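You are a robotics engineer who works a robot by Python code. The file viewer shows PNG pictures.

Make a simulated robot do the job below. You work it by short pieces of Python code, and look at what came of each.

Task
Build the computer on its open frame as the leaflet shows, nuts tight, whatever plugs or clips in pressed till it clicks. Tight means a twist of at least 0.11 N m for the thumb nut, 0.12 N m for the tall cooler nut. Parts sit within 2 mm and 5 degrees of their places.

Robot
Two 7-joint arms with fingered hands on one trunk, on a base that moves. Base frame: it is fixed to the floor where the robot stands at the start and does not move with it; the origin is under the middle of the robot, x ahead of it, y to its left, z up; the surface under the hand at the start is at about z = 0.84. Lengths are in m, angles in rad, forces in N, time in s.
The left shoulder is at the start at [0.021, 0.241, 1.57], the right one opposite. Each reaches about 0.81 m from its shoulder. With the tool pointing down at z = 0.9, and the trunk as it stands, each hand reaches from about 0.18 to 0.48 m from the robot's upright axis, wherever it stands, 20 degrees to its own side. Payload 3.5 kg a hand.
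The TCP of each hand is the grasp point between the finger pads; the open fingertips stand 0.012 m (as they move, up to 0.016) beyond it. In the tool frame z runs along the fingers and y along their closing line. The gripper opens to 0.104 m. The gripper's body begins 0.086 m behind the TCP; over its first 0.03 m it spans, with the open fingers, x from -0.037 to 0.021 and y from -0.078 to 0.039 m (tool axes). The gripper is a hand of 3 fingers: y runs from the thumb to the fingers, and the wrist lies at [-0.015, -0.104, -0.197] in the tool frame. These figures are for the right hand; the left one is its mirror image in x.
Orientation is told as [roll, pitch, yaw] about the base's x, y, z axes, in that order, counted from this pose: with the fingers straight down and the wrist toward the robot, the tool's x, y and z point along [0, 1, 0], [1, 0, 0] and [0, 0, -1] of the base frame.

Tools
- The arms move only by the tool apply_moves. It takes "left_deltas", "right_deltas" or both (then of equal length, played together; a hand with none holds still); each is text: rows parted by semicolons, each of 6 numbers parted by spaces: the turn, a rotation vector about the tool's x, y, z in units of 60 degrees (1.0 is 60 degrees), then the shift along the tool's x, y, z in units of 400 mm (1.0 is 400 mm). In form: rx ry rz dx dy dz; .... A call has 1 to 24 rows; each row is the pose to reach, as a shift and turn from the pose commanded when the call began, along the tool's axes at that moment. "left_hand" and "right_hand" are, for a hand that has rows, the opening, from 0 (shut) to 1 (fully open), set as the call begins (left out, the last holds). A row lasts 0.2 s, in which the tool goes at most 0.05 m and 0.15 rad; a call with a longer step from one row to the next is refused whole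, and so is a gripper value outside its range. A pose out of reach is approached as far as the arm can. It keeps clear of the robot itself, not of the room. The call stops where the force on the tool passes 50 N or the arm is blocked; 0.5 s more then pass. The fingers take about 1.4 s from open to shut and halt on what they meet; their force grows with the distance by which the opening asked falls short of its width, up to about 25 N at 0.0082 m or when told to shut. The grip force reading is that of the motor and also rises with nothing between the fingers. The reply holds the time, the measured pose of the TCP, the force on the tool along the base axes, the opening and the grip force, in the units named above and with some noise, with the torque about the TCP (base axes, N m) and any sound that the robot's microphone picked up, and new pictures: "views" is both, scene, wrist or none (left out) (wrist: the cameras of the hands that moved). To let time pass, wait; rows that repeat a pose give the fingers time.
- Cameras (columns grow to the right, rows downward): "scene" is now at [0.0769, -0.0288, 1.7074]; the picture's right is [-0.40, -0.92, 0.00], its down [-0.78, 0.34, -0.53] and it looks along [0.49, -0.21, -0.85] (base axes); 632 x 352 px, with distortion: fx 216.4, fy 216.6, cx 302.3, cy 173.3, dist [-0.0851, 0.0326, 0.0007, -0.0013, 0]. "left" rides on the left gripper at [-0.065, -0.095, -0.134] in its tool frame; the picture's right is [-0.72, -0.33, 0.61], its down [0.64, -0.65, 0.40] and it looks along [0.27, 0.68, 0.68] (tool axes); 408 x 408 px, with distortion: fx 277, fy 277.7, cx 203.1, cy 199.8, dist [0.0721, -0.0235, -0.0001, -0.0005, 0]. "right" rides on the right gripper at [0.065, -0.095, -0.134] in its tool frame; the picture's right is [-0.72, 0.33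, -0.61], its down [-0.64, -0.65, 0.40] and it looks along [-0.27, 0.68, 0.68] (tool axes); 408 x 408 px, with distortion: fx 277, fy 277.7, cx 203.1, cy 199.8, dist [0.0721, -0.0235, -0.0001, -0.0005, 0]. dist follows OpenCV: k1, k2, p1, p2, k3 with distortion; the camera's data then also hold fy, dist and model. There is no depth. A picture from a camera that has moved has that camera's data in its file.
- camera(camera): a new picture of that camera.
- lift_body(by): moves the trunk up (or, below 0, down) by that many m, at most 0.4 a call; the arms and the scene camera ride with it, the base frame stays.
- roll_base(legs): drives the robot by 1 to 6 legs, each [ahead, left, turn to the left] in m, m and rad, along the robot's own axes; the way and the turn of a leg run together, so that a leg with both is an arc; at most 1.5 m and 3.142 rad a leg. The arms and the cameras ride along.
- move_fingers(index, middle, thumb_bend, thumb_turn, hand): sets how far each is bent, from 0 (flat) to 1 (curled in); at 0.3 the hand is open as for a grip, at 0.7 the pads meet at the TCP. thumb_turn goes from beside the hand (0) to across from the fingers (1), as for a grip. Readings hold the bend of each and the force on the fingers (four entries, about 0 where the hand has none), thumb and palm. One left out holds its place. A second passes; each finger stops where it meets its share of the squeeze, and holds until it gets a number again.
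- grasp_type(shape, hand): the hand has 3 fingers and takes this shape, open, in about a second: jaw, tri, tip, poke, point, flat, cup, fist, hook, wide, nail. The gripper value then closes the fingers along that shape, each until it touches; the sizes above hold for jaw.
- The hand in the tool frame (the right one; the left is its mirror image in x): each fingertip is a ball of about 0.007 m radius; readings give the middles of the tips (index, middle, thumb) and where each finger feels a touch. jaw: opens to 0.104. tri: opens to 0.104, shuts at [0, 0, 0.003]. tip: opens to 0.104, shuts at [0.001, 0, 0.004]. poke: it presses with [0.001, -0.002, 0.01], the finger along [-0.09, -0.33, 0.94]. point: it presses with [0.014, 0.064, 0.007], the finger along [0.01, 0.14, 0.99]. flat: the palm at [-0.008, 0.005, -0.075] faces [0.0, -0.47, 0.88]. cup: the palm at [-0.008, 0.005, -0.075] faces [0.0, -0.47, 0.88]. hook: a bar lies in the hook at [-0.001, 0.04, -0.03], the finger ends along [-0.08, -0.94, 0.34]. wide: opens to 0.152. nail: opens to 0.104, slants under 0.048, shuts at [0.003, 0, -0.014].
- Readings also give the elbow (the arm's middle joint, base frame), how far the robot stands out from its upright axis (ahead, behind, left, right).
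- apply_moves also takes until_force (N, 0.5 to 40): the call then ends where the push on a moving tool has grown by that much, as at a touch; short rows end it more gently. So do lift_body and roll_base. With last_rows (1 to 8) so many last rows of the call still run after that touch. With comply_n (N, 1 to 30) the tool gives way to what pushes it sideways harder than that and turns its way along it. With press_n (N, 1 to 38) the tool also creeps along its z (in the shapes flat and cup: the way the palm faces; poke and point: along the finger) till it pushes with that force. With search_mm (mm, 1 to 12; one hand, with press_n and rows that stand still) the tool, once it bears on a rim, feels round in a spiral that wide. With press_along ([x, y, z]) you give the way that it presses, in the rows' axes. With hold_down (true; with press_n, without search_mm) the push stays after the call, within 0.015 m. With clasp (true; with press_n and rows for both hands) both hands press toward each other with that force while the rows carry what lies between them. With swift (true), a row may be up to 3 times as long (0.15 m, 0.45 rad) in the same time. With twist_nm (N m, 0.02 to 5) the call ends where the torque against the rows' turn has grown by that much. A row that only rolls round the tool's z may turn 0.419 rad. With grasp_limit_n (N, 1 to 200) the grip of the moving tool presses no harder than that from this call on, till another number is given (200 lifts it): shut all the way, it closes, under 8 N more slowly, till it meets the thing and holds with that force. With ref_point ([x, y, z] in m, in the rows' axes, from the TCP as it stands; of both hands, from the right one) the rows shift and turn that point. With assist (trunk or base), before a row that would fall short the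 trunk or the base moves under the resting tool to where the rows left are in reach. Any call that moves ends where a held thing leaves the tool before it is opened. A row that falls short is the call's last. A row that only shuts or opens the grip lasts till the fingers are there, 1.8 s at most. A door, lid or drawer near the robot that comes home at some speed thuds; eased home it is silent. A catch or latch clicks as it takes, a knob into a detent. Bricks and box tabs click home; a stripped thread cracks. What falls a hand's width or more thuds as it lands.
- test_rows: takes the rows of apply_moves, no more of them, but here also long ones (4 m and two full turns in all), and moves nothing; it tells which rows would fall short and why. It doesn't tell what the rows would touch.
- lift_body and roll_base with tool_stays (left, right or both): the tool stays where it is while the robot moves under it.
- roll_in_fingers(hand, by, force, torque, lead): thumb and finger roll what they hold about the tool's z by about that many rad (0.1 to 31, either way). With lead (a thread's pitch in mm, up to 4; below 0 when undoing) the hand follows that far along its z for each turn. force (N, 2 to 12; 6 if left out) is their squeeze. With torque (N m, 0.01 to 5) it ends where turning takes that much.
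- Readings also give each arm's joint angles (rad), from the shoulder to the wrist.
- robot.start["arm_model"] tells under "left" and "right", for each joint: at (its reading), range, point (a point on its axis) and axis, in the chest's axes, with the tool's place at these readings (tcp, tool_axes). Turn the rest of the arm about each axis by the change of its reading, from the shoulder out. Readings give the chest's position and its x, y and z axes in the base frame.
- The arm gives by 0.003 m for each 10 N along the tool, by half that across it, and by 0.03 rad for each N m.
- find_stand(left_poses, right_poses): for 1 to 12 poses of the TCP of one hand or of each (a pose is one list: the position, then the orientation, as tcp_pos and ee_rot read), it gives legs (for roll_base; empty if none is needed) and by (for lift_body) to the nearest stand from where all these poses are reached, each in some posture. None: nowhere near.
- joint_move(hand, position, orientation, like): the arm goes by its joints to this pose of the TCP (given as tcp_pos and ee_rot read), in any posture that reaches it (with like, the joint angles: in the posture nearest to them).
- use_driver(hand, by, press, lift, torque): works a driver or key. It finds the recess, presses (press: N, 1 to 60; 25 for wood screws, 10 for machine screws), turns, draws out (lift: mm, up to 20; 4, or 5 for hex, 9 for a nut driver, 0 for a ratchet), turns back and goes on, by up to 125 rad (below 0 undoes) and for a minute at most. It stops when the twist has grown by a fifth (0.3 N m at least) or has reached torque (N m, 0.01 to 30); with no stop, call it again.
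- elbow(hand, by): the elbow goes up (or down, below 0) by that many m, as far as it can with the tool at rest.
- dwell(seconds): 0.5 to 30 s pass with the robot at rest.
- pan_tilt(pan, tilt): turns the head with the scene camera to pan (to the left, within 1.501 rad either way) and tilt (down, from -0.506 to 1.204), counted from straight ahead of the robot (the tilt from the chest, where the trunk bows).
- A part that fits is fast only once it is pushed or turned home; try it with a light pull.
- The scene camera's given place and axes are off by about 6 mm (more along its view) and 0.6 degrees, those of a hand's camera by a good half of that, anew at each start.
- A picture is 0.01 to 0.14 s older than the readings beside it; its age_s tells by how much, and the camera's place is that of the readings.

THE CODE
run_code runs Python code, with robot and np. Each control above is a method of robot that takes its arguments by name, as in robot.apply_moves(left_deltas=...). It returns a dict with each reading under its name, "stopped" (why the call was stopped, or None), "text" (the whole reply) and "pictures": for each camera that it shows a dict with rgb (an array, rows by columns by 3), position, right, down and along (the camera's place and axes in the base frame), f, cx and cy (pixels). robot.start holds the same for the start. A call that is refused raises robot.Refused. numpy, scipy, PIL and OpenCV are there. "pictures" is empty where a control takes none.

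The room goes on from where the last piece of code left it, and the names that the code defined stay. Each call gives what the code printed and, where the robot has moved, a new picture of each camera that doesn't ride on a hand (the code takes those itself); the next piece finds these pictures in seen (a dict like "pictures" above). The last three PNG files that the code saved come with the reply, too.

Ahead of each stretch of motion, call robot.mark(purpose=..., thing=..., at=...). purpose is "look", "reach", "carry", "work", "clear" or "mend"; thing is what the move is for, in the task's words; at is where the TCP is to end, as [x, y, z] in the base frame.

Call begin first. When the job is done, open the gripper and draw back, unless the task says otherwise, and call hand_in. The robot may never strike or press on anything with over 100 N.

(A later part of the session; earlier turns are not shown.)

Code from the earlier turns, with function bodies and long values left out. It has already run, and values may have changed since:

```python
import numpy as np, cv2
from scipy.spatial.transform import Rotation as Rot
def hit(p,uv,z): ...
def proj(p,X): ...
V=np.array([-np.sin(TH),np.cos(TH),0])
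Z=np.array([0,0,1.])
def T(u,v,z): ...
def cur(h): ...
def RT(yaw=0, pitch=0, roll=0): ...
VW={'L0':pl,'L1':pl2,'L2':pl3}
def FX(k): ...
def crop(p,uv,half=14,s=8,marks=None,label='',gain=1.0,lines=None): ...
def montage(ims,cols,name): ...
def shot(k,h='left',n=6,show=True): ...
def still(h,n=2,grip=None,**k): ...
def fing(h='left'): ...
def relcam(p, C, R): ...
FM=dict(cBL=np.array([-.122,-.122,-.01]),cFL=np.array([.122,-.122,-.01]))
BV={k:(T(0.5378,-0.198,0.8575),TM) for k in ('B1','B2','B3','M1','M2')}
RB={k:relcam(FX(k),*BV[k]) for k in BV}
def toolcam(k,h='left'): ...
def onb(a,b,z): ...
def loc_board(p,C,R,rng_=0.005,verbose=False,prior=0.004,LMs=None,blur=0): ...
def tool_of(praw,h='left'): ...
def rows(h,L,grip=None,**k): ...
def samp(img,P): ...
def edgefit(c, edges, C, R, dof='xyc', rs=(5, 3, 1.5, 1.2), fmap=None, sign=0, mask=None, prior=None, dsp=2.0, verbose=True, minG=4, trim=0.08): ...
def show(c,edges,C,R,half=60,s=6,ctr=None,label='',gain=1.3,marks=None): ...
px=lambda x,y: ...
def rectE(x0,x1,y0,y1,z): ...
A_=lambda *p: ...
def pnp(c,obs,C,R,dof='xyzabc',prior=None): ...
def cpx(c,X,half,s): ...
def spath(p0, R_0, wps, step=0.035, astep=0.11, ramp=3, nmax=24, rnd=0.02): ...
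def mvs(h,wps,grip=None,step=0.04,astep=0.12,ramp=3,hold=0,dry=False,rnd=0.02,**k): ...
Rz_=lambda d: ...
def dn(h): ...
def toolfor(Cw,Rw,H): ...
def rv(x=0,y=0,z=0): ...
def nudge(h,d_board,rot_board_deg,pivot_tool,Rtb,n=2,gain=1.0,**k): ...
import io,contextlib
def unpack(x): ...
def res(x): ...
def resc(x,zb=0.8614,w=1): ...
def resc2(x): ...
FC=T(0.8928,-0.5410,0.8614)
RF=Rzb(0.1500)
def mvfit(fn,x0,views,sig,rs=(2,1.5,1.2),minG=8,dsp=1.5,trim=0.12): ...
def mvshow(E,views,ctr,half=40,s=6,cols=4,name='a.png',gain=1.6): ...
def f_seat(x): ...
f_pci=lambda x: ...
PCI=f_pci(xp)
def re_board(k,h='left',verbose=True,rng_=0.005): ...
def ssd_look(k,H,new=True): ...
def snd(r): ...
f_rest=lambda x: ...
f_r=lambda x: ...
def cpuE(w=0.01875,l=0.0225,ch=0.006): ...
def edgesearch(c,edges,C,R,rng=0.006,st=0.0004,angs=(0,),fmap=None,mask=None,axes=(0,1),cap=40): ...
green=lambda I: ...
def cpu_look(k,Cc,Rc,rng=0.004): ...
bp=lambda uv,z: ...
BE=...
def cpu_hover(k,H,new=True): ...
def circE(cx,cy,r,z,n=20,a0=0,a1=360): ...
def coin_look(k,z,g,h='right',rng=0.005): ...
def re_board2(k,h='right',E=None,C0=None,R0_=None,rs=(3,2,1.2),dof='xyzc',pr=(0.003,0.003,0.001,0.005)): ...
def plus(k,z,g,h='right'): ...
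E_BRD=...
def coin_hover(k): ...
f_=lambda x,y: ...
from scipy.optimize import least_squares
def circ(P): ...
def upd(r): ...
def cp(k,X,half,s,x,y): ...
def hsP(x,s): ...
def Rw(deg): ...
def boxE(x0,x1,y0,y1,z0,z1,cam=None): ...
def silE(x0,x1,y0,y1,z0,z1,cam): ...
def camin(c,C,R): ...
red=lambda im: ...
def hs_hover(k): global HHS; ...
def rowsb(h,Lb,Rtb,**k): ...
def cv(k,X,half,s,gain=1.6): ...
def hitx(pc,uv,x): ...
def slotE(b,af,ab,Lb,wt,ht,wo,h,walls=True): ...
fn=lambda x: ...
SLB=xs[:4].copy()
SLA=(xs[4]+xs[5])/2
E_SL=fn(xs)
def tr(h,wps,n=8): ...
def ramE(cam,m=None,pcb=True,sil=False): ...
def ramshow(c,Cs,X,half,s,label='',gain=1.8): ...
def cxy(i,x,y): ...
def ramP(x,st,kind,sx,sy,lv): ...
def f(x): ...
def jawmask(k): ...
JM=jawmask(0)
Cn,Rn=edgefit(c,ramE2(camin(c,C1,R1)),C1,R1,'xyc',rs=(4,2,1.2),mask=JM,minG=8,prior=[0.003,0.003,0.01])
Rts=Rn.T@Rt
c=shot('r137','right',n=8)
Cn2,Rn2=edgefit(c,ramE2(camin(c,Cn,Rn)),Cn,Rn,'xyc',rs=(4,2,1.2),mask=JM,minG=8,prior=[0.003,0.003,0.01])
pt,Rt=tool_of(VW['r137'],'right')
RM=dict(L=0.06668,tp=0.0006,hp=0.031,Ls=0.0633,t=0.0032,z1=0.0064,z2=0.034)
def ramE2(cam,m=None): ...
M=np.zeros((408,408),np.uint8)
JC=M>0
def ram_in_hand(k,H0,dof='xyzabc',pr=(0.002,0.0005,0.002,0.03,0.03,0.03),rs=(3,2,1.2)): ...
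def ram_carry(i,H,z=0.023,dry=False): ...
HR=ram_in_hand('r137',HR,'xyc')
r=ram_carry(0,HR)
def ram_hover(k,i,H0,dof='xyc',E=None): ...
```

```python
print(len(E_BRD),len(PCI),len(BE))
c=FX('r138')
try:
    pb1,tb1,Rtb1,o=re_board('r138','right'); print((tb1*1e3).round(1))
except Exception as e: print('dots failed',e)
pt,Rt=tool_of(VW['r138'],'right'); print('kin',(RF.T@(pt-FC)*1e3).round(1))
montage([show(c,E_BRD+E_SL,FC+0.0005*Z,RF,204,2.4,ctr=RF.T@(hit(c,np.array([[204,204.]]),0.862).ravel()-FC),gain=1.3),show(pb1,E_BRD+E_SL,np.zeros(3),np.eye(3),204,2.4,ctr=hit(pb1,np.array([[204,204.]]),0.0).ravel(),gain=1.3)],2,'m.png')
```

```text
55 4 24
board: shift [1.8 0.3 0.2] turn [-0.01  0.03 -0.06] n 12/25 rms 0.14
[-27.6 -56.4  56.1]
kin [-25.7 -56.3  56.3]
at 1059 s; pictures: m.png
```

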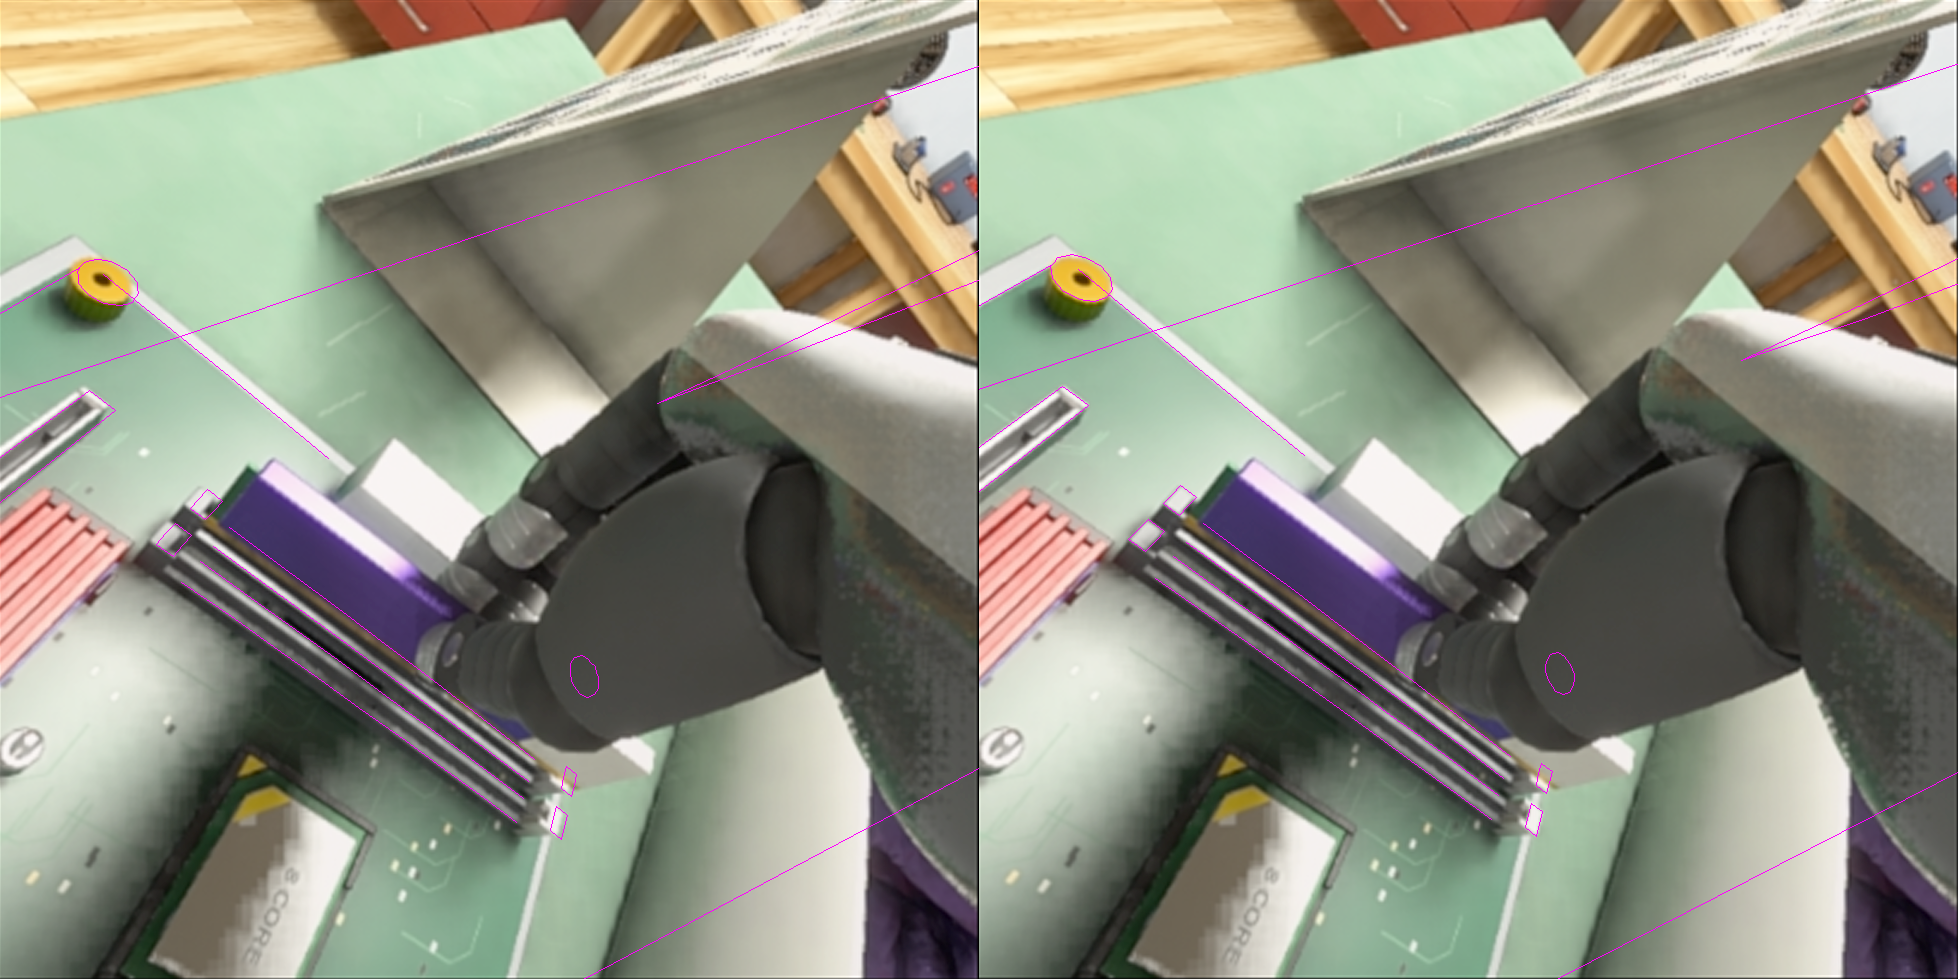

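```python
def ramE3(cam,m=None):
    m=m or RM; E=ramE2(cam,m); sy=np.sign(cam[1])
    return E
for k in ('r137','r138'):
    pc=toolcam(k,'right')
    H=edgefit(pc,ramE2(camin(pc,*HR)),*HR,'xyzabc',rs=(3,2,1.2,1.2),mask=JC,minG=6,prior=[0.005,0.0005,0.005,0.1,0.1,0.1])
pc=toolcam('r138','right'); p7=toolcam('r137','right')
ims=[]
for X in ((0.060,0,0.018),(-0.055,0,0.018)):
    uv=proj(pc,HR[0]+HR[1]@A_(*X))
    ims+=[crop(p7,uv,28,11,gain=1.8,lines=[proj(p7,HR[0]+np.array([A,B])@HR[1].T) for A,B in ramE(camin(pc,*HR))]),crop(pc,uv,28,11,gain=1.8,lines=[proj(pc,HR[0]+np.array([A,B])@HR[1].T) for A,B in ramE(camin(pc,*HR))]),crop(pc,uv,28,11,gain=1.8,lines=[proj(pc,H[0]+np.array([A,B])@H[1].T) for A,B in ramE(camin(pc,*H))])]
montage(ims,3,'m.png')
```

```text
edgefit n 207/339 med 0.19 px; shift [-0.3 -0.8 -1.3] turn [-0.03  1.59 -0.89] per edge [None, -0.2, 0.1, None, None, -0.9, -0.4, 0.2, 0.1, -0.3, 0.4, 0.0, -0.1, 0.0, -0.1, -0.6, 0.2]
edgefit n 202/339 med 0.11 px; shift [-1.9  0.1 -1.3] turn [ 1.53  3.65 -0.72] per edge [None, -0.3, 0.0, None, None, None, -0.1, -0.0, 0.1, -0.1, 0.1, -0.0, -0.2, 0.0, -0.2, -0.5, 0.0]
at 1059 s; pictures: m.png
```

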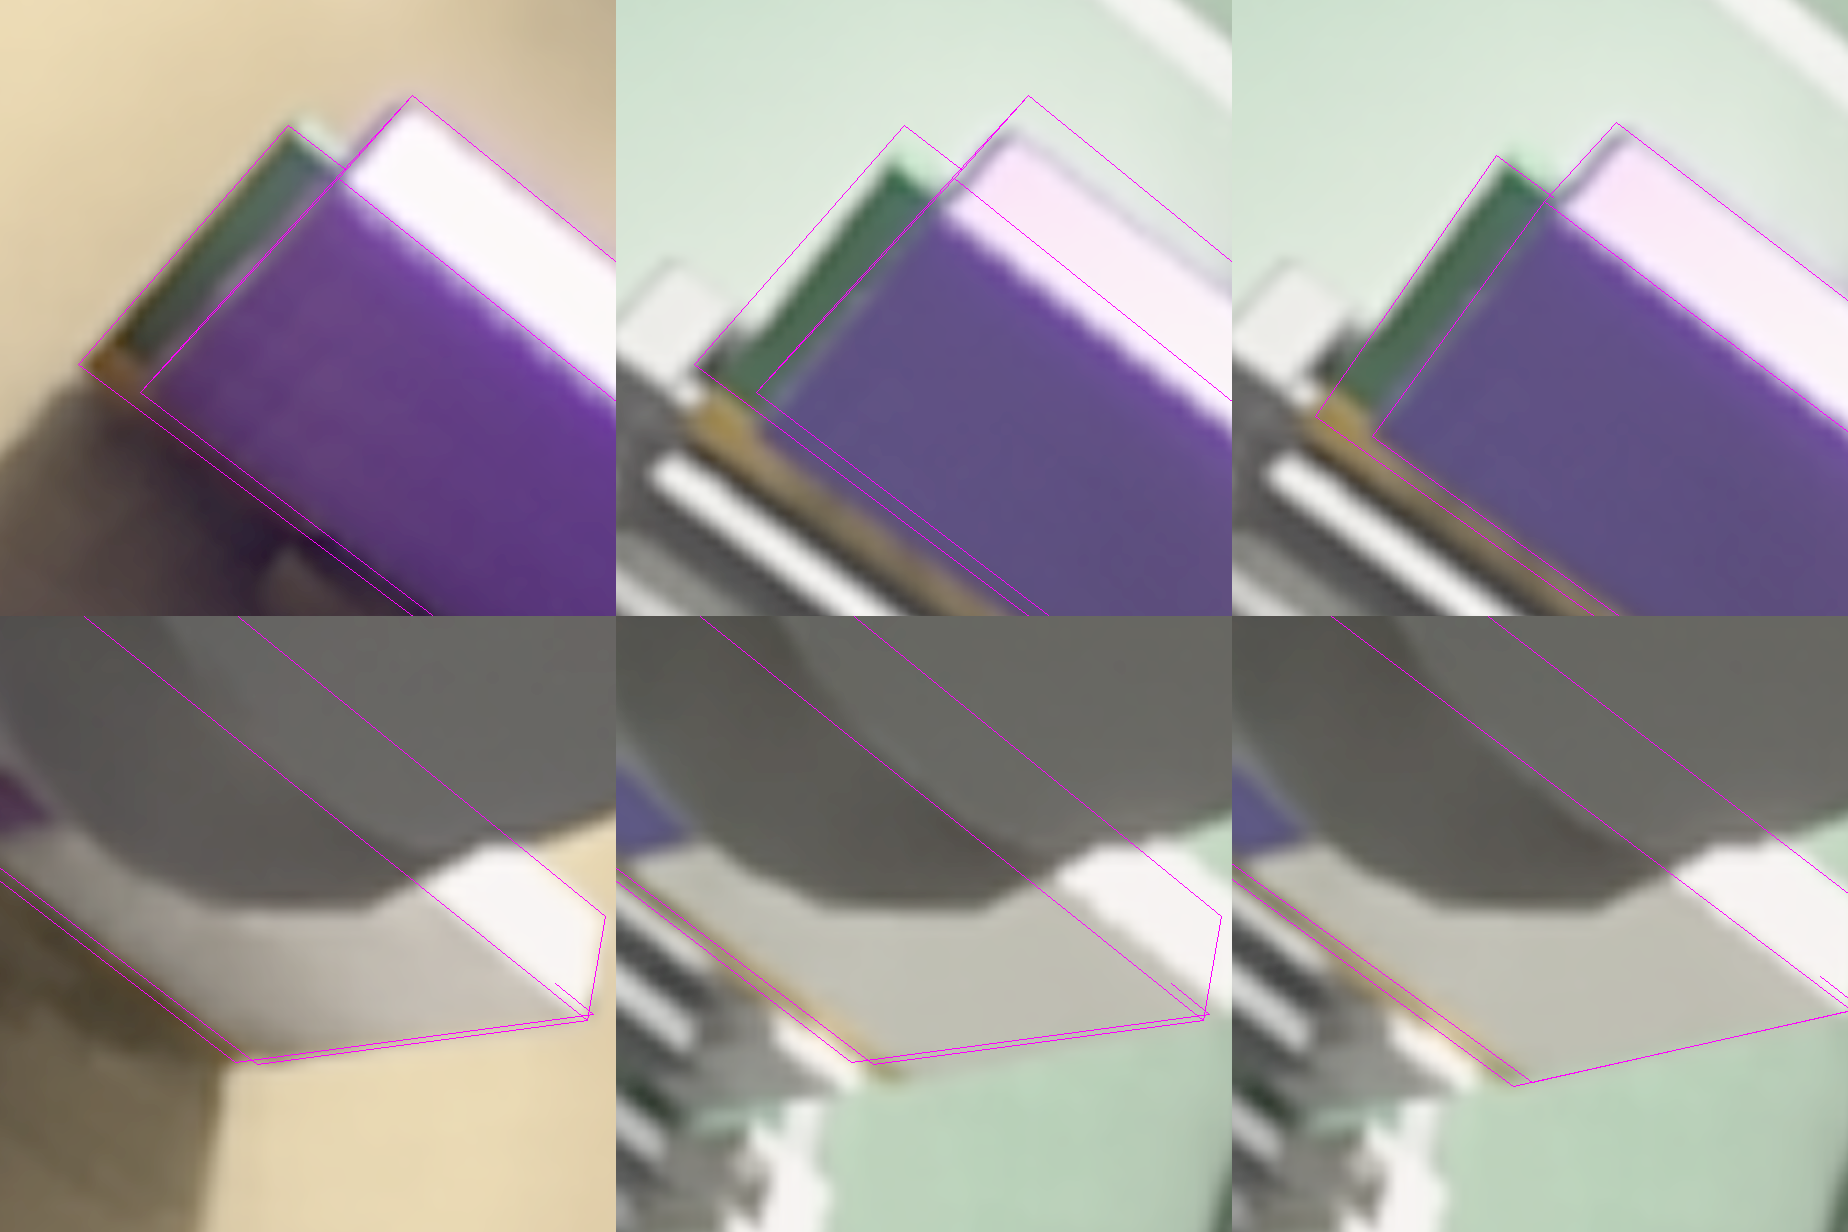

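```python
def edgemeas(c,edges,C,R,rr=1.5,mask=None,minG=8,dsp=1.0,trim=0.12):
    img=c['rgb'].astype(np.float32); out=[]
    for i,(A,B) in enumerate(edges):
        l=np.linalg.norm(proj(c,C+R@A)-proj(c,C+R@B)); n=max(3,int(l/dsp)); t=np.linspace(trim,1-trim,n)[:,None]
        Ps=A+(B-A)*t; D=(B-A)/np.linalg.norm(B-A)
        uv=proj(c,C+Ps@R.T); tg=proj(c,C+(Ps+D*0.0005)@R.T)-uv; tg/=np.linalg.norm(tg,axis=1)[:,None]; nn=np.c_[tg[:,1],-tg[:,0]]
        s=np.arange(-rr-0.6,rr+0.61,0.05); Q=uv[:,None]+nn[:,None]*s[None,:,None]
        pr=sum(samp(img,Q+tg[:,None]*w).reshape(n,len(s),-1) for w in (-1,-0.5,0,0.5,1))/5
        g=np.linalg.norm(pr[:,24:]-pr[:,:-24],axis=2); sm=s[12:-12]; g=cv2.GaussianBlur(g,(0,1),5) if False else g
        from scipy.ndimage import gaussian_filter1d
        g=gaussian_filter1d(g,6,axis=1,mode='nearest')
        j=(g*np.exp(-0.5*(sm/(2.0*rr))**2)).argmax(1); ok=(g[np.arange(n),j]>minG)&(j>0)&(j<len(sm)-1)&(uv.min(1)>3)&(uv.max(1)<404)
        if mask is not None: ok&=~mask[np.clip(uv[:,1].astype(int),0,407),np.clip(uv[:,0].astype(int),0,407)]
        out.append((Ps[ok],(uv+nn*sm[j][:,None])[ok],nn[ok],sm[j][ok]))
    return out
def ramG(m=None):
    m=m or RM; t,Ls,L,tp=m['t'],m['Ls'],m['L'],m['tp']; z1,z2,hp=m['z1'],m['z2'],m['hp']
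    # camera on +y side, +x end
    return [('pcb_end',A_(L,tp,0.004),A_(L,tp,hp)),('bot_f',A_(0.005,t,z1),A_(Ls,t,z1)),('bot_b',A_(-Ls,t,z1),A_(-0.025,t,z1)),
            ('top_near_f',A_(0.02,t,z2),A_(Ls,t,z2)),('top_far_f',A_(0.02,-t,z2),A_(Ls,-t,z2)),('end_b',A_(-Ls,t,z1),A_(-Ls,t,z2)),('end_f',A_(Ls,t,z1),A_(Ls,t,z2)),
            ('gold_f',A_(0.005,tp,0),A_(L,tp,0)),('gold_b',A_(-Ls,tp,0),A_(-0.025,tp,0)),('top_near_b',A_(-Ls,t,z2),A_(-0.05,t,z2)),('top_end_b',A_(-Ls,-t,z2),A_(-Ls,t,z2))]
def report(k,H,rr=1.5):
    pc=toolcam(k,'right'); G=ramG(); ms=edgemeas(pc,[g[1:] for g in G],*H,rr=rr,mask=JC)
    for g,(P,uv,nn,d) in zip(G,ms):
        if len(d)>2:
            a=np.polyfit(np.linspace(-.5,.5,len(d)),d,1); print('  %-10s n %3d off %.2f slope %.2f sd %.2f'%(g[0],len(d),a[1],a[0],np.std(d-np.polyval(a,np.linspace(-.5,.5,len(d))))))
print('r137 level'); report('r137',HR); print('r138 6dof'); report('r138',H)
```

```text
r137 level
  pcb_end    n  25 off -0.03 slope -0.05 sd 0.02
  bot_f      n  93 off -0.08 slope 0.13 sd 0.10
  bot_b      n  37 off -0.01 slope 0.60 sd 0.28
  top_near_f n  79 off -0.05 slope -0.12 sd 0.06
  top_far_f  n  76 off 0.79 slope 0.02 sd 0.05
  end_b      n  30 off -0.05 slope -0.03 sd 0.09
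  end_f      n  24 off 1.23 slope 0.21 sd 0.13
  gold_f     n  93 off -1.29 slope 0.09 sd 0.12
  gold_b     n  33 off -1.01 slope 0.96 sd 0.30
  top_near_b n  12 off 0.17 slope -0.04 sd 0.02
  top_end_b  n   9 off -0.23 slope -0.22 sd 0.10
r138 6dof
  pcb_end    n  25 off -0.18 slope -0.85 sd 0.05
  bot_f      n  92 off 0.01 slope 0.17 sd 0.04
  bot_b      n  17 off 0.02 slope -0.10 sd 0.08
  top_near_f n  78 off -0.15 slope 0.11 sd 0.05
  top_far_f  n  75 off 0.23 slope 0.53 sd 0.16
  end_b      n  29 off 0.01 slope 0.01 sd 0.08
  end_f      n  26 off 0.62 slope -0.99 sd 0.06
  gold_f     n  19 off 1.44 slope -0.00 sd 0.02
  gold_b     n  39 off -0.02 slope 1.13 sd 0.69
  top_near_b n  13 off 0.30 slope -0.07 sd 0.03
  top_end_b  n   9 off 0.28 slope 0.14 sd 0.10
at 1059 s; pictures: none, as the robot has not moved
```

```python
WG={'pcb_end':(3,0),'bot_f':(1,0),'bot_b':(1,0),'top_near_f':(0.6,0),'end_b':(2,0),'end_f':(1.5,None),'top_near_b':(0.7,0.17),'top_end_b':(0.7,-0.2)}
def ramfit(k,H0,ypin=None,verbose=True,rrs=(3,1.5,1.2)):
    pc=toolcam(k,'right'); G=[g for g in ramG() if g[0] in WG]; x=np.zeros(6)
    pose=lambda x:(H0[0]+H0[1]@x[:3],H0[1]@Rot.from_rotvec(x[3:]).as_matrix())
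    pin=H0[1].T@(A_(0,0,0.004)-H0[0]); pin[1]=0
    yp=(H0[0]+H0[1]@pin)[1] if ypin is None else ypin
    for rr in rrs:
        ms=edgemeas(pc,[g[1:] for g in G],*pose(x),rr=rr,mask=JC)
        def f(x):
            C,R=pose(x); e=[]
            for g,(P,uv,nn,d) in zip(G,ms):
                if len(P)<4: continue
                r_=((uv-proj(pc,C+P@R.T))*nn).sum(1); w,off=WG[g[0]]
                r_=r_-(np.median(r_) if off is None else off); e.append(w*r_)
            return np.concatenate(e+[[((C+R@pin)[1]-yp)/0.0003*0.6]])
        o=least_squares(f,x,loss='soft_l1',f_scale=0.3,x_scale=[.001]*3+[.02]*3); x=o.x
    H=pose(x)
    if verbose: print('ramfit med %.2f'%np.median(abs(o.fun)),'pos',(H[0]*1e3).round(1),'rot',np.degrees(Rot.from_matrix(np.diag([1,-1,-1])@H[1]).as_rotvec()).round(2),'pinch y %.1f'%((H[0]+H[1]@pin)[1]*1e3))
    return H
H7=ramfit('r137',HR); H8=ramfit('r138',H,ypin=-0.0008); report('r138',H8)
def front_ok(c,C,R,E): return [e for e in E if all((C+R@x-c['position'])@c['along']>0.6*np.linalg.norm(C+R@x-c['position']) for x in e)]
def re_board3(k,E,mask,rs=(1.5,1.2)):
    c=FX(k)
    with contextlib.redirect_stdout(io.StringIO()) as f_: C,R,o,e=loc_board(c,FC,RF,verbose=True,blur=0.5,prior=0.002,rng_=0.005)
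    print(f_.getvalue().strip())
    with contextlib.redirect_stdout(io.StringIO()) as f_: C,R=edgefit(c,front_ok(c,C,R,E),C,R,'xyzc',rs=rs,mask=mask,prior=[0.0003,0.0003,0.0003,0.001],minG=10)
    print(f_.getvalue().split('per edge')[0]); BV[k]=(C,R); RB[k]=relcam(c,C,R); pt,Rt=tool_of(VW[k],'right'); return RB[k],R.T@(pt-C),R.T@Rt
def heldmask(k,H,ext):
    pc=toolcam(k,'right'); P=np.array([[x,y,z] for x in ext[0] for y in ext[1] for z in ext[2]]); uv=proj(pc,H[0]+P@H[1].T)
    M=np.zeros((408,408),np.uint8); cv2.fillConvexPoly(M,cv2.convexHull(np.round(uv).astype(np.int32)),1); return cv2.dilate(M,np.ones((5,5),np.uint8))>0
RAMX=((-0.067,0.067),(-0.0032,0.0032),(0.002,0.034))
pb,tb,Rtb=re_board3('r138',E_BRD+E_SL,JC|heldmask('r138',H8,RAMX))
def ram_rep(k,i,H,pb,tb,Rtb):
    Cb=tb+Rtb@H[0]; Rb=Rtb@H[1]; rot=np.degrees(Rot.from_matrix(Rb).as_rotvec())
    e=lambda s:((Cb+Rb@A_(s*RM['L'],0,0)-A_(SLA+s*RM['L'],SLB[i],0))*1e3).round(1)
    print('stick-slot',((Cb-A_(SLA,SLB[i],0))*1e3).round(1),'rot',rot.round(2),'front',e(1),'back',e(-1))
    pc=toolcam(k,'right'); Eb=[(Cb+Rb@A,Cb+Rb@B) for A,B in ramE(camin(pc,*H))]
    ims=[]
    for X in ((0.033,SLB[i],0.018),(-0.093,SLB[i],0.02)):
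        ims+=[show(pb,Eb+E_SL,np.zeros(3),np.eye(3),28,14,ctr=X,gain=1.6),crop(pb,proj(pb,A_(*X)),28,14,gain=1.6)]
    montage(ims,2,'m.png'); return Cb,Rb,rot
Cb,Rb,rot=ram_rep('r138',0,H8,pb,tb,Rtb)
```

```text
ramfit med 0.05 pos [-2.2 -0.9 34. ] rot [ 0.1  -0.01 -0.4 ] pinch y -0.8
ramfit med 0.10 pos [-3.7 -3.8 34.4] rot [5.37 1.52 0.44] pinch y -0.8
  pcb_end    n  21 off 0.01 slope 0.35 sd 0.03
  bot_f      n  84 off 0.09 slope -0.34 sd 0.05
  bot_b      n  40 off -0.02 slope -0.63 sd 0.10
  top_near_f n  78 off -0.13 slope -0.02 sd 0.05
  top_far_f  n  76 off -0.01 slope 0.36 sd 0.16
  end_b      n  31 off 0.05 slope -0.92 sd 0.07
  end_f      n  24 off 1.11 slope 1.07 sd 0.29
  gold_f     n  57 off 0.88 slope -1.07 sd 0.04
  gold_b     n  46 off -0.05 slope -0.26 sd 0.46
  top_near_b n  11 off 0.71 slope -0.08 sd 0.03
  top_end_b  n   9 off 0.81 slope -0.15 sd 0.08
board: shift [1.8 0.3 0.2] turn [-0.01  0.03 -0.06] n 12/25 rms 0.14
edgefit n 384/1047 med 0.09 px; shift [ 0.  0. -0.] turn [0.   0.   0.14] 
stick-slot [-0.9  6.9 21.8] rot [5.02 1.68 0.6 ] front [-1.   7.7 19.8] back [-0.9  6.1 23.7]
at 1059 s; pictures: m.png
```

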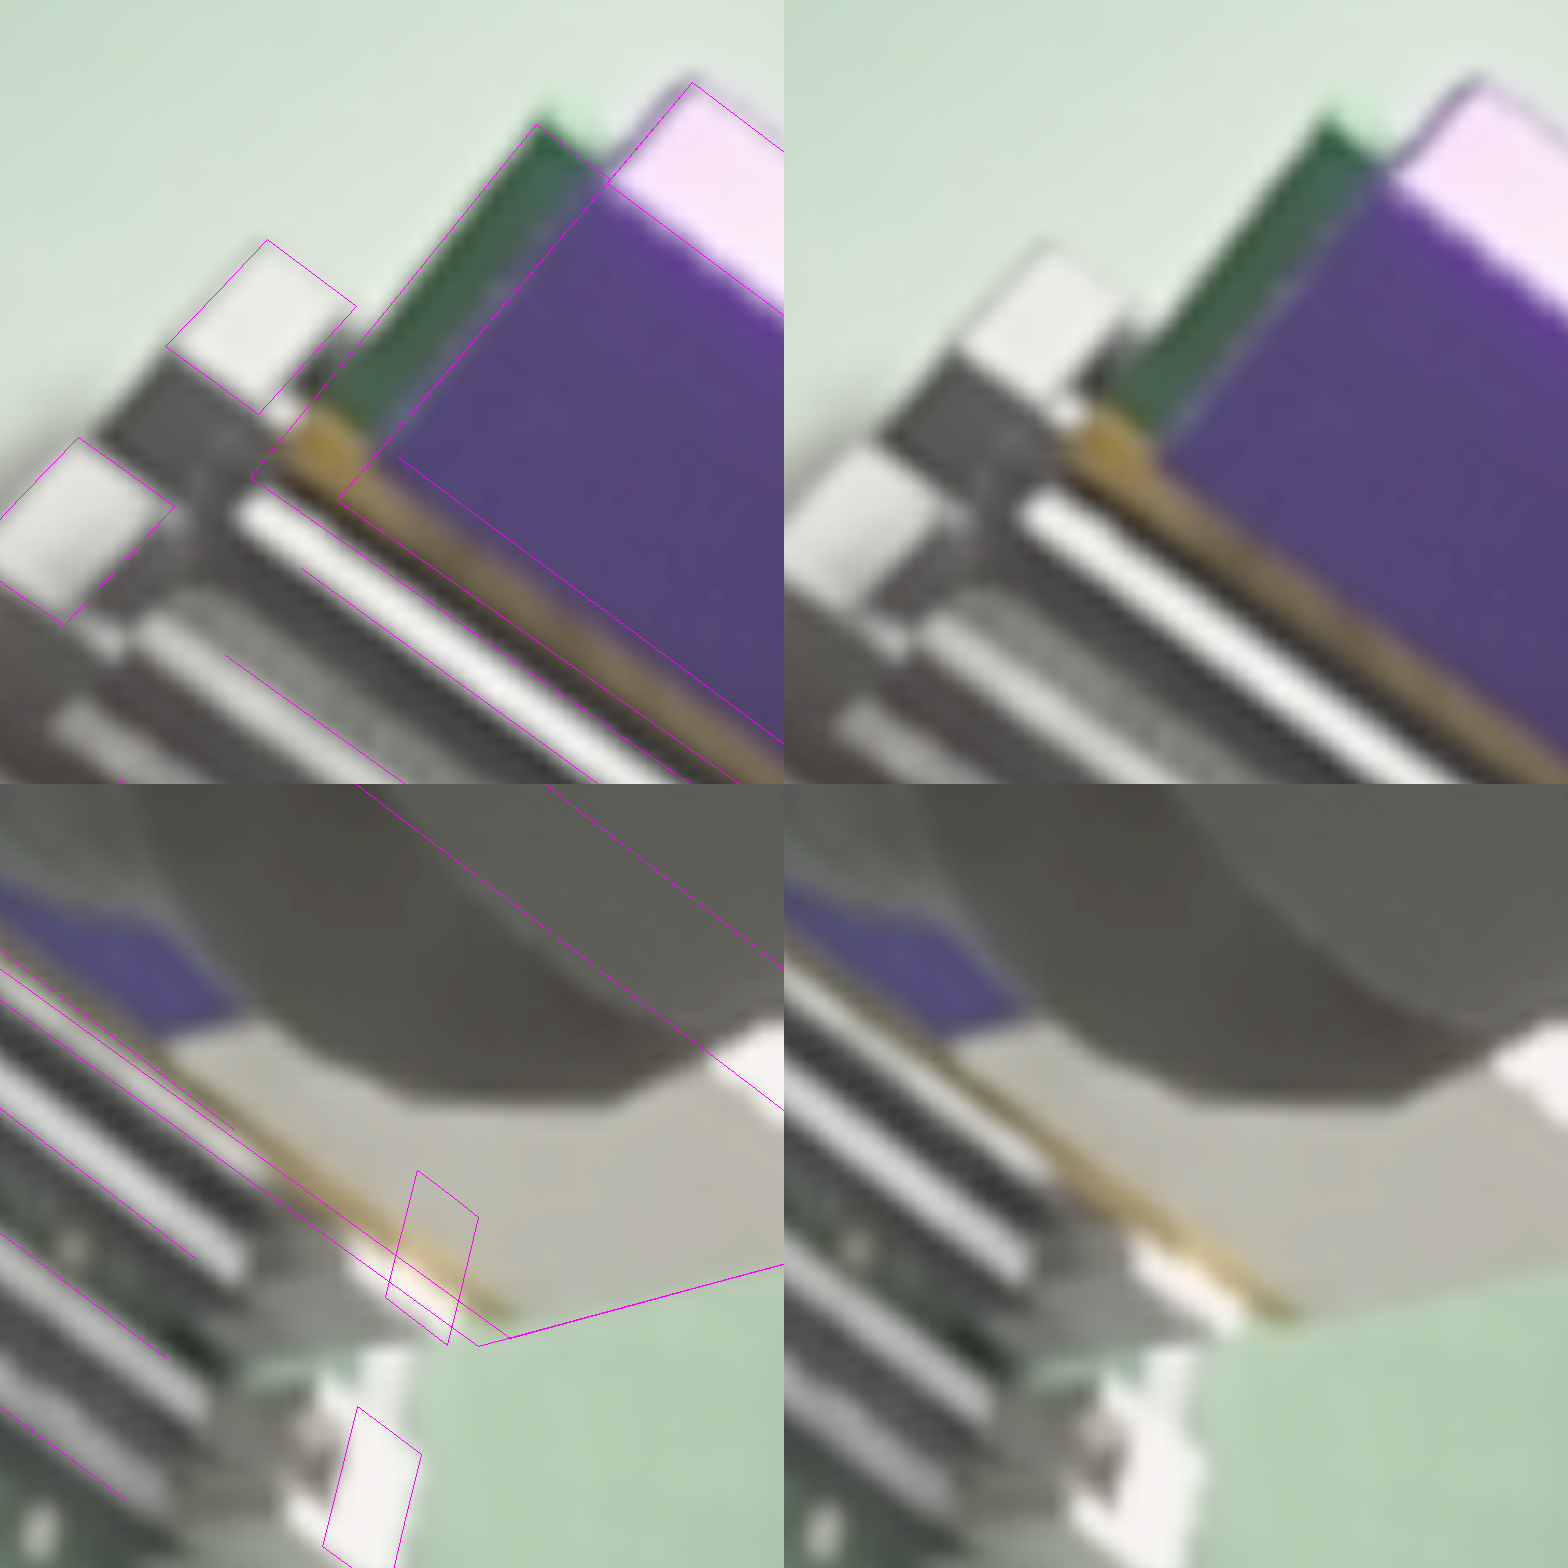

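```python
def edgemeas2(c,G,C,R,rr,mask):
    out=[]
    for g in G:
        fm=FM.get(g[0])
        if fm is not None and rr>1.3:
            cc=dict(c); f_=fm(c['rgb'].astype(np.float32)); cc['rgb']=np.repeat(f_[...,None],3,2)
            out+=edgemeas(cc,[g[1:]],C,R,rr=rr,mask=mask,minG=5)
        else: out+=edgemeas(c,[g[1:]],C,R,rr=rr,mask=mask)
    return out
FM={'bot_f':lambda im:np.clip(im[...,2]-im[...,1],0,35),'bot_b':lambda im:np.clip(im[...,2],110,170)}
WG['bot_b']=(0.7,0)
def ramfit(k,H0,ypin=None,verbose=True,rrs=(4,2,1.0,0.9)):
    pc=toolcam(k,'right'); G=[g for g in ramG() if g[0] in WG]; x=np.zeros(6)
    pose=lambda x:(H0[0]+H0[1]@x[:3],H0[1]@Rot.from_rotvec(x[3:]).as_matrix())
    pin=H0[1].T@(A_(0,0,0.004)-H0[0]); pin[1]=0
    yp=(H0[0]+H0[1]@pin)[1] if ypin is None else ypin
    for rr in rrs:
        G1=[g for g in G if rr<1.3 or g[0] not in('bot_b','end_f')]
        ms=edgemeas2(pc,G1,*pose(x),rr,JC)
        def f(x):
            C,R=pose(x); e=[]
            for g,(P,uv,nn,d) in zip(G1,ms):
                if len(P)<4: continue
                r_=((uv-proj(pc,C+P@R.T))*nn).sum(1); w,off=WG[g[0]]
                r_=r_-(np.mean(r_) if off is None else off); e.append(w*r_)
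            return np.concatenate(e+[[((C+R@pin)[1]-yp)/0.0003*0.6],x[3:]/0.1*0.3])
        o=least_squares(f,x,loss='soft_l1',f_scale=0.3,x_scale=[.001]*3+[.02]*3); x=o.x
    H=pose(x)
    if verbose: print('ramfit med %.2f'%np.median(abs(o.fun)),'pos',(H[0]*1e3).round(1),'rot',np.degrees(Rot.from_matrix(np.diag([1,-1,-1])@H[1]).as_rotvec()).round(2),'pinch y %.1f'%((H[0]+H[1]@pin)[1]*1e3))
    return H
H7=ramfit('r137',HR); H8=ramfit('r138',HR,ypin=-0.0008); report('r138',H8,0.9)
Cb,Rb,rot=ram_rep('r138',0,H8,pb,tb,Rtb)
```

```text
ramfit med 0.03 pos [-2.2 -0.9 34. ] rot [ 0.1  -0.04 -0.39] pinch y -0.8
ramfit med 0.05 pos [-3.9 -1.6 34.4] rot [ 1.63  2.38 -0.35] pinch y -0.7
  pcb_end    n  25 off 0.00 slope -0.13 sd 0.05
  bot_f      n  93 off -0.02 slope 0.09 sd 0.04
  bot_b      n  30 off 0.05 slope -0.00 sd 0.10
  top_near_f n  78 off 0.05 slope 0.17 sd 0.04
  top_far_f  n  59 off 0.43 slope 0.07 sd 0.09
  end_b      n  30 off -0.01 slope 0.40 sd 0.08
  end_f      n   8 off 0.73 slope -0.15 sd 0.03
  gold_b     n  31 off 0.37 slope 0.47 sd 0.45
  top_near_b n  13 off 0.30 slope -0.08 sd 0.04
  top_end_b  n   9 off -0.05 slope 0.02 sd 0.09
stick-slot [-1.1  4.7 21.8] rot [ 1.27  2.53 -0.18] front [-1.2  4.5 18.9] back [-1.1  4.9 24.7]
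at 1059 s; pictures: m.png
```

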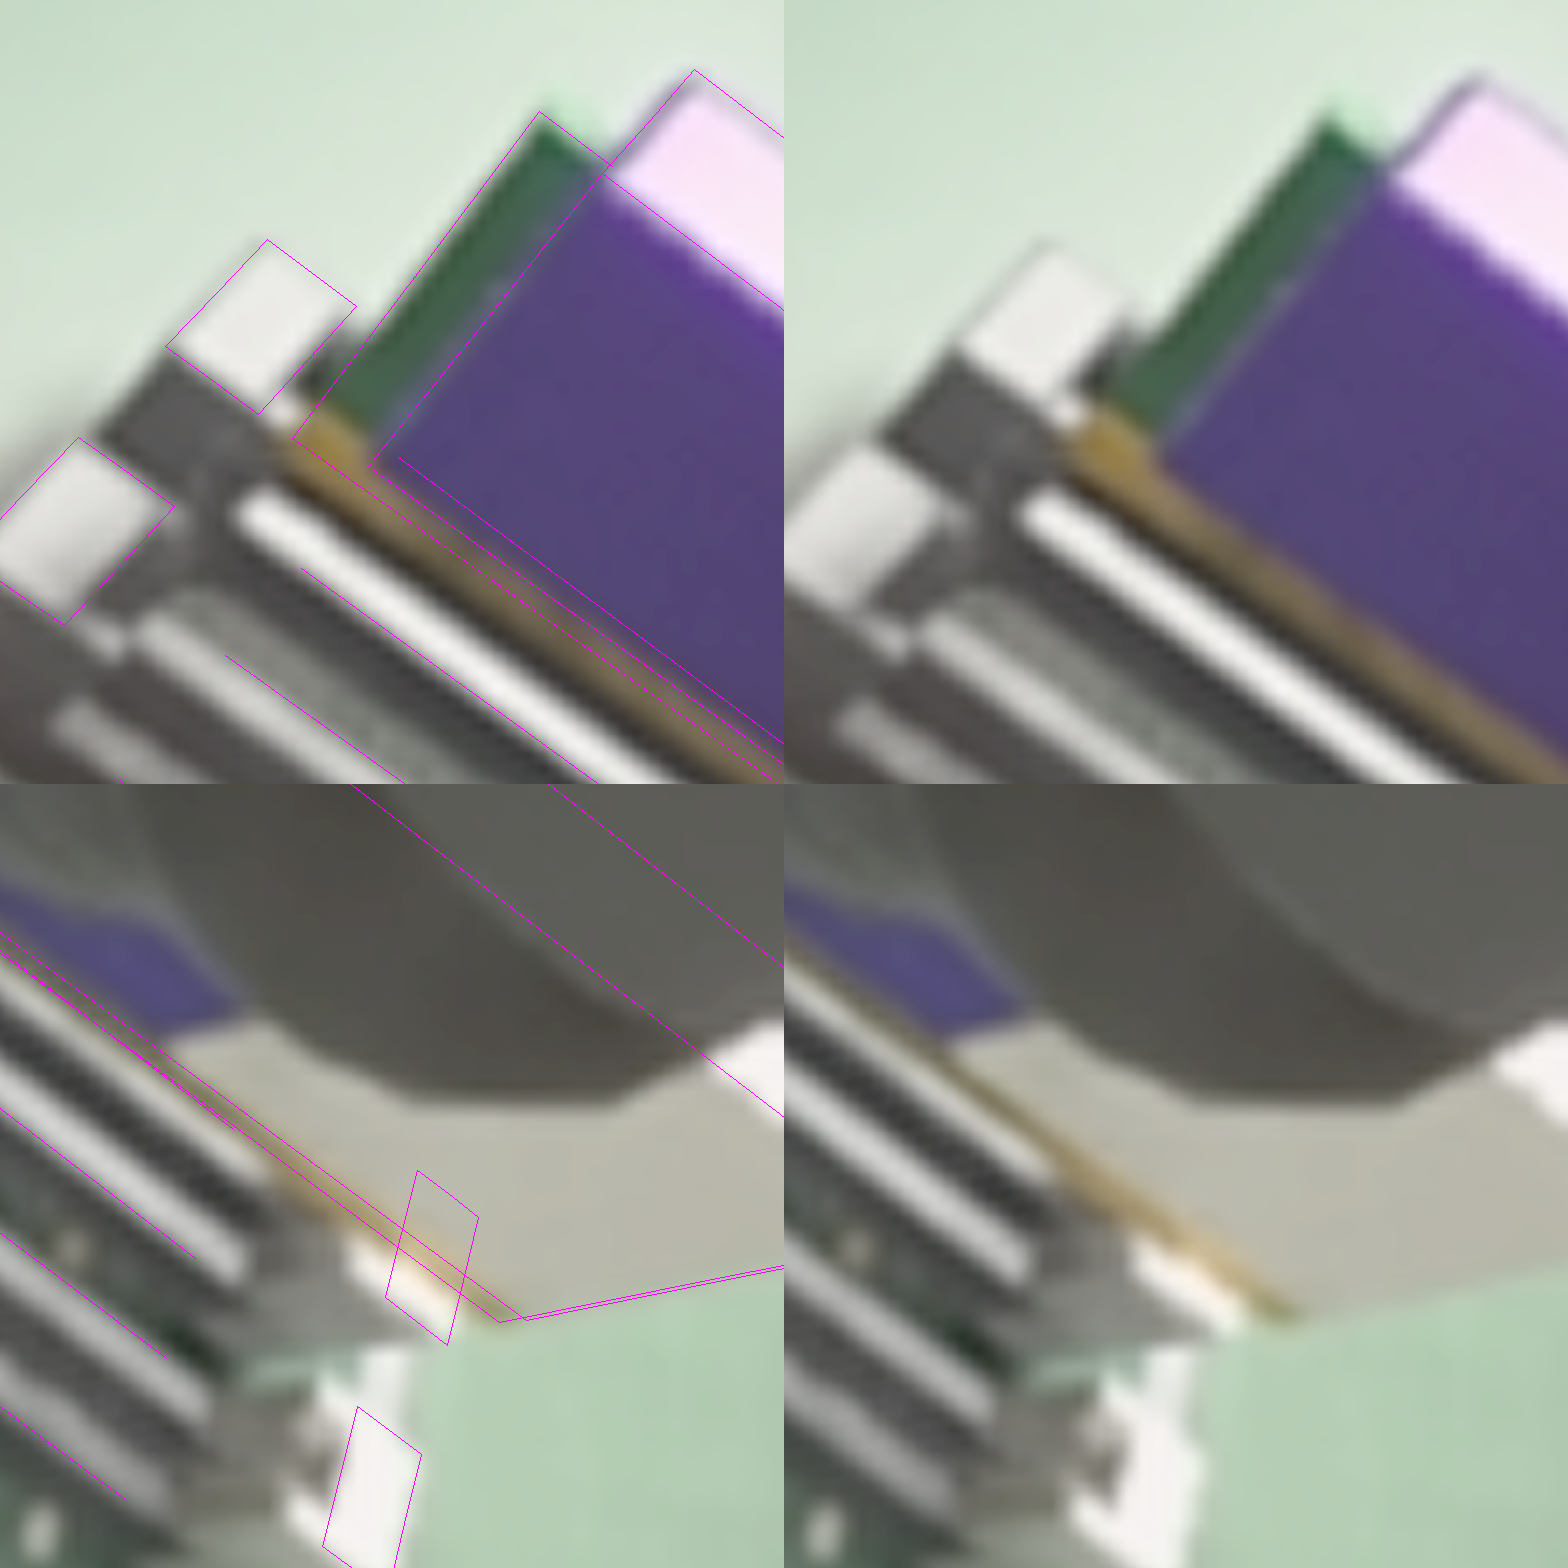

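```python
def ram_look(k,i,H0,ypin=-0.0008,extra=None):
    shot(k,'right',n=8,show=False); H=ramfit(k,H0,ypin=ypin)
    m=JC|heldmask(k,H,RAMX)
    pb,tb,Rtb=re_board3(k,E_BRD+E_SL if extra is None else extra,m)
    Cb,Rb,rot=ram_rep(k,i,H,pb,tb,Rtb); return H,Cb,Rb,Rtb,rot
def ram_fix(i,H,Cb,Rtb,rot,z,n=3,**k):
    d=A_(SLA,SLB[i],z)-Cb; print('move',(d*1e3).round(1)); return nudge('right',d,-rot,H[0],Rtb,n=n,until_force=2.5,**k)
r=ram_fix(0,H8,Cb,Rtb,rot,0.019,n=4); fing('right')
H,Cb,Rb,Rtb,rot=ram_look('r139',0,H8)
```

```text
move [ 1.1 -4.7 -2.8]
right T [ 0.8755 -0.6066  0.9147] F [ 0.5 -0.1 -0.6] w 0.0008 gf 13.6 | stop: None | right joints allow a turn about the tool's z of: [1.92, -0.524]
  tips [[0.0041, 0.006, 0.0054], [-0.0111, 0.0072, 0.0029], [0.0, -0.0095, 0.0031]] forces [10.3, 4.0, 0.0, 0.1, 14.2, 0.1] torque [-0.    0.04  0.01]
ramfit med 0.06 pos [-3.9 -1.6 34.3] rot [ 1.54  2.24 -0.27] pinch y -0.7
board: shift [ 0.5 -0.8  0.9] turn [-0.02  0.03 -0.05] n 11/23 rms 0.13
edgefit n 460/894 med 0.09 px; shift [-0.  -0.1 -0.3] turn [0.   0.   0.17] 
stick-slot [-0.9 -1.2 19.7] rot [0.04 0.26 0.35] front [-0.9 -0.8 19.4] back [-0.9 -1.6 20. ]
at 1061 s; pictures: scene, m.png
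```

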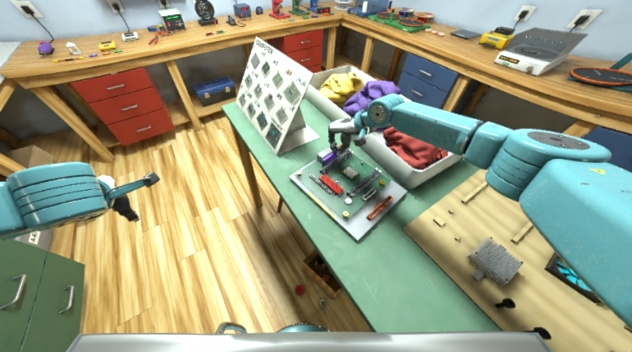

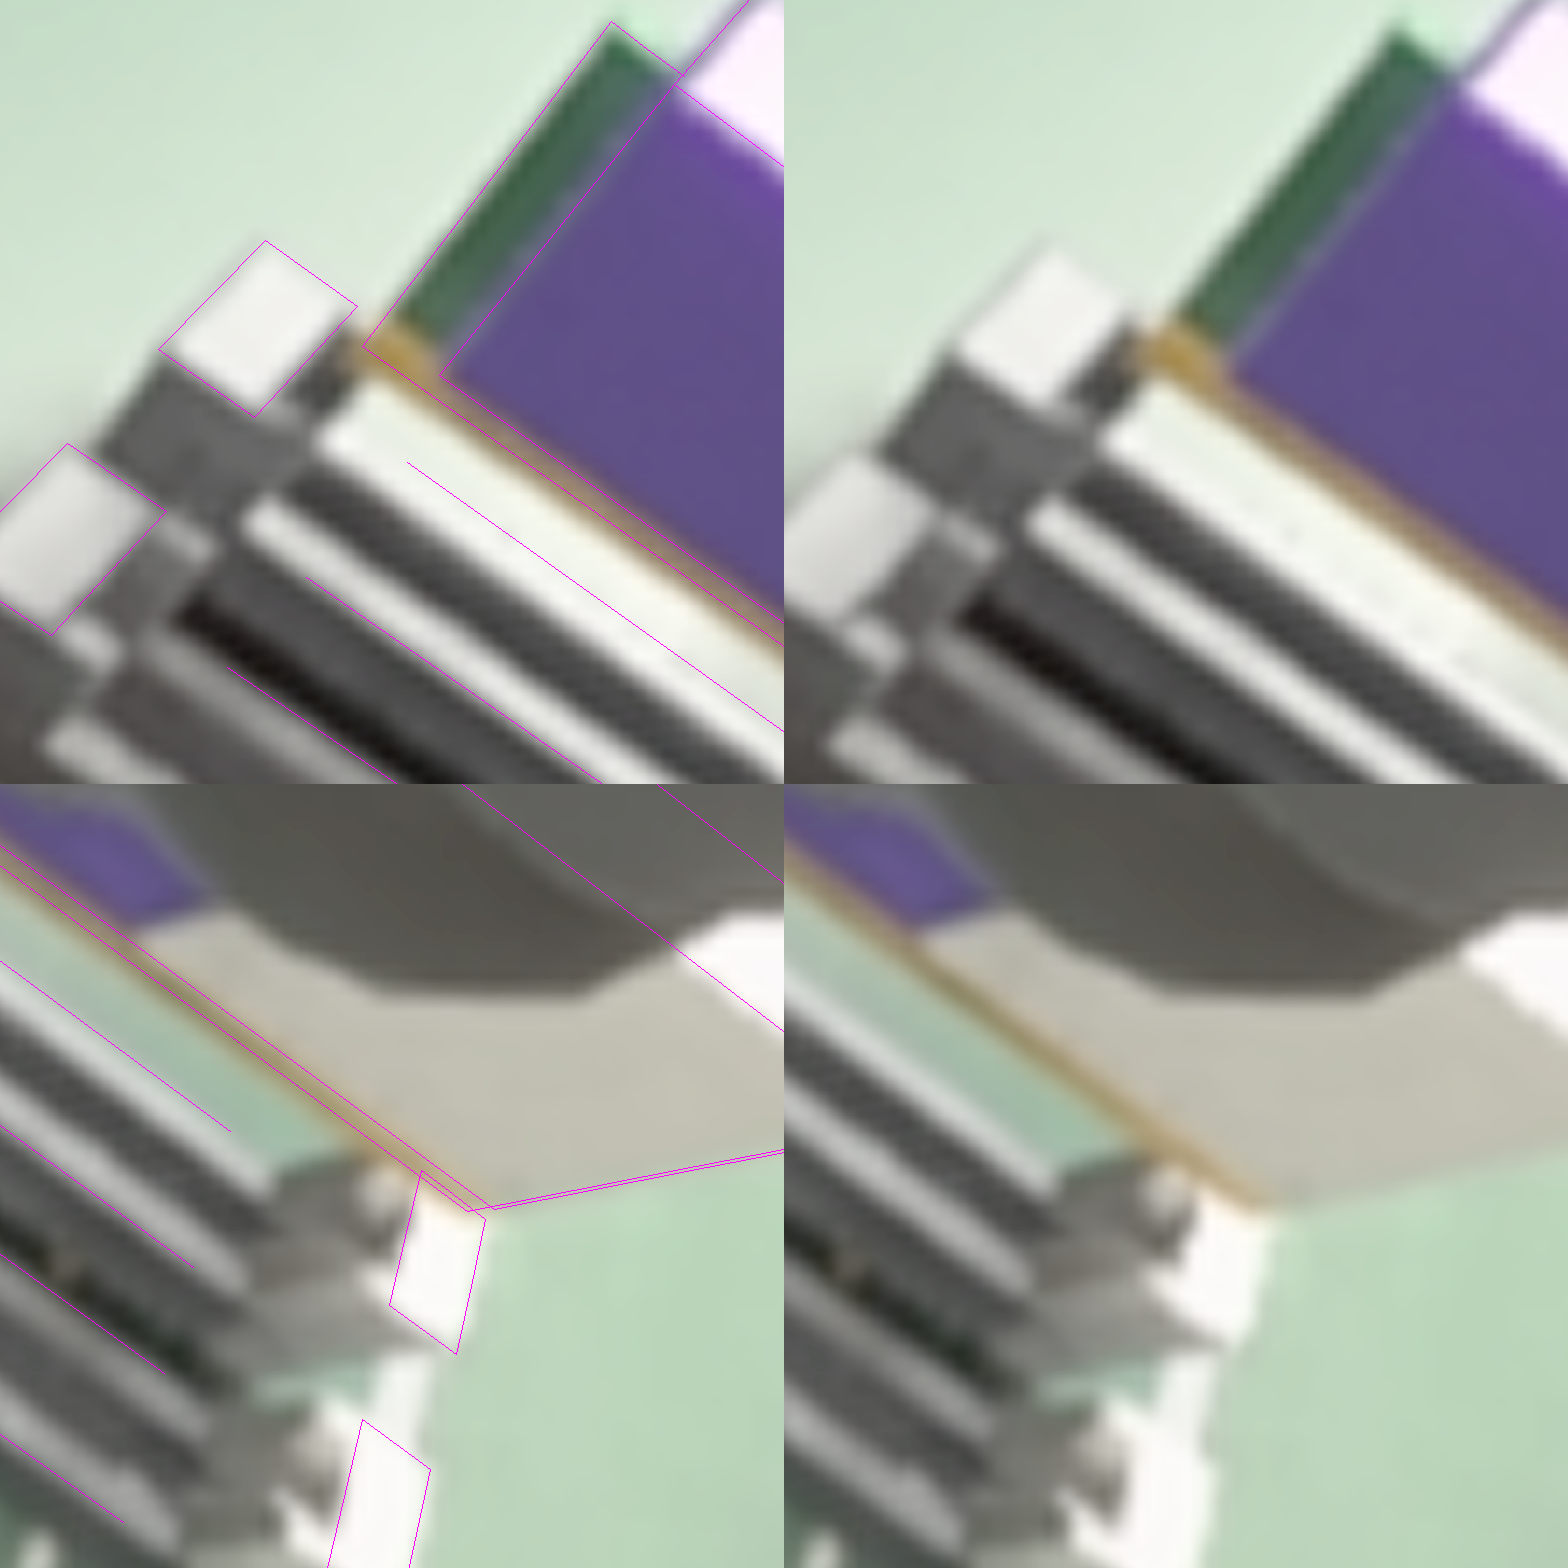

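```python
def ram_down(i,H,Cb,Rtb,rot,zs,bias=(0,0),uf=2.5):
    d=A_(SLA+bias[0],SLB[i]+bias[1],0)-Cb; w=Rtb.T@(-rot); L=[]
    for z in zs: L.append((*w,*(Rtb.T@A_(d[0],d[1],z-Cb[2]))))
    return rows('right',L,ref_point=list(H[0]),until_force=uf)
r=ram_down(0,H,Cb,Rtb,rot,[0.0185,0.0175,0.0155,0.013,0.0105,0.008]); fing('right')
H,Cb,Rb,Rtb,rot=ram_look('r140',0,H)
```

```text
right T [ 0.8747 -0.6062  0.9063] F [ 0.9  0.7 -0.4] w 0.001 gf 14.2 | stop: stopped in row 6 (right hand): the force on the tool changed by as much as was asked; the commanded pose now lies on the row's line, as far along as the tool got | right joints allow a turn about the tool's z of: [1.92, -0.524] / stopped in row 6 (right hand): the force on the tool changed by as much as was asked; the commanded pose now lies on the row's line, as far along as the tool got
  tips [[0.0041, 0.006, 0.0054], [-0.0111, 0.0072, 0.0029], [0.0, -0.0095, 0.0031]] forces [10.7, 4.1, 0.1, 0.1, 14.3, 0.0] torque [-0.01  0.01  0.03]
ramfit med 0.04 pos [-3.5 -1.3 34.2] rot [ 1.03  1.78 -0.24] pinch y -0.8
board: shift [ 1.8 -1.1  0.2] turn [-0.04 -0.03 -0.03] n 11/24 rms 0.16
edgefit n 456/912 med 0.10 px; shift [-0.  -0.1 -0.1] turn [0.   0.   0.15] 
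stick-slot [ 0.  -0.2 11.3] rot [-0.8  -0.56 -0.11] front [ 0.  -0.3 12. ] back [ 0.  -0.1 10.7]
at 1063 s; pictures: scene, m.png
```

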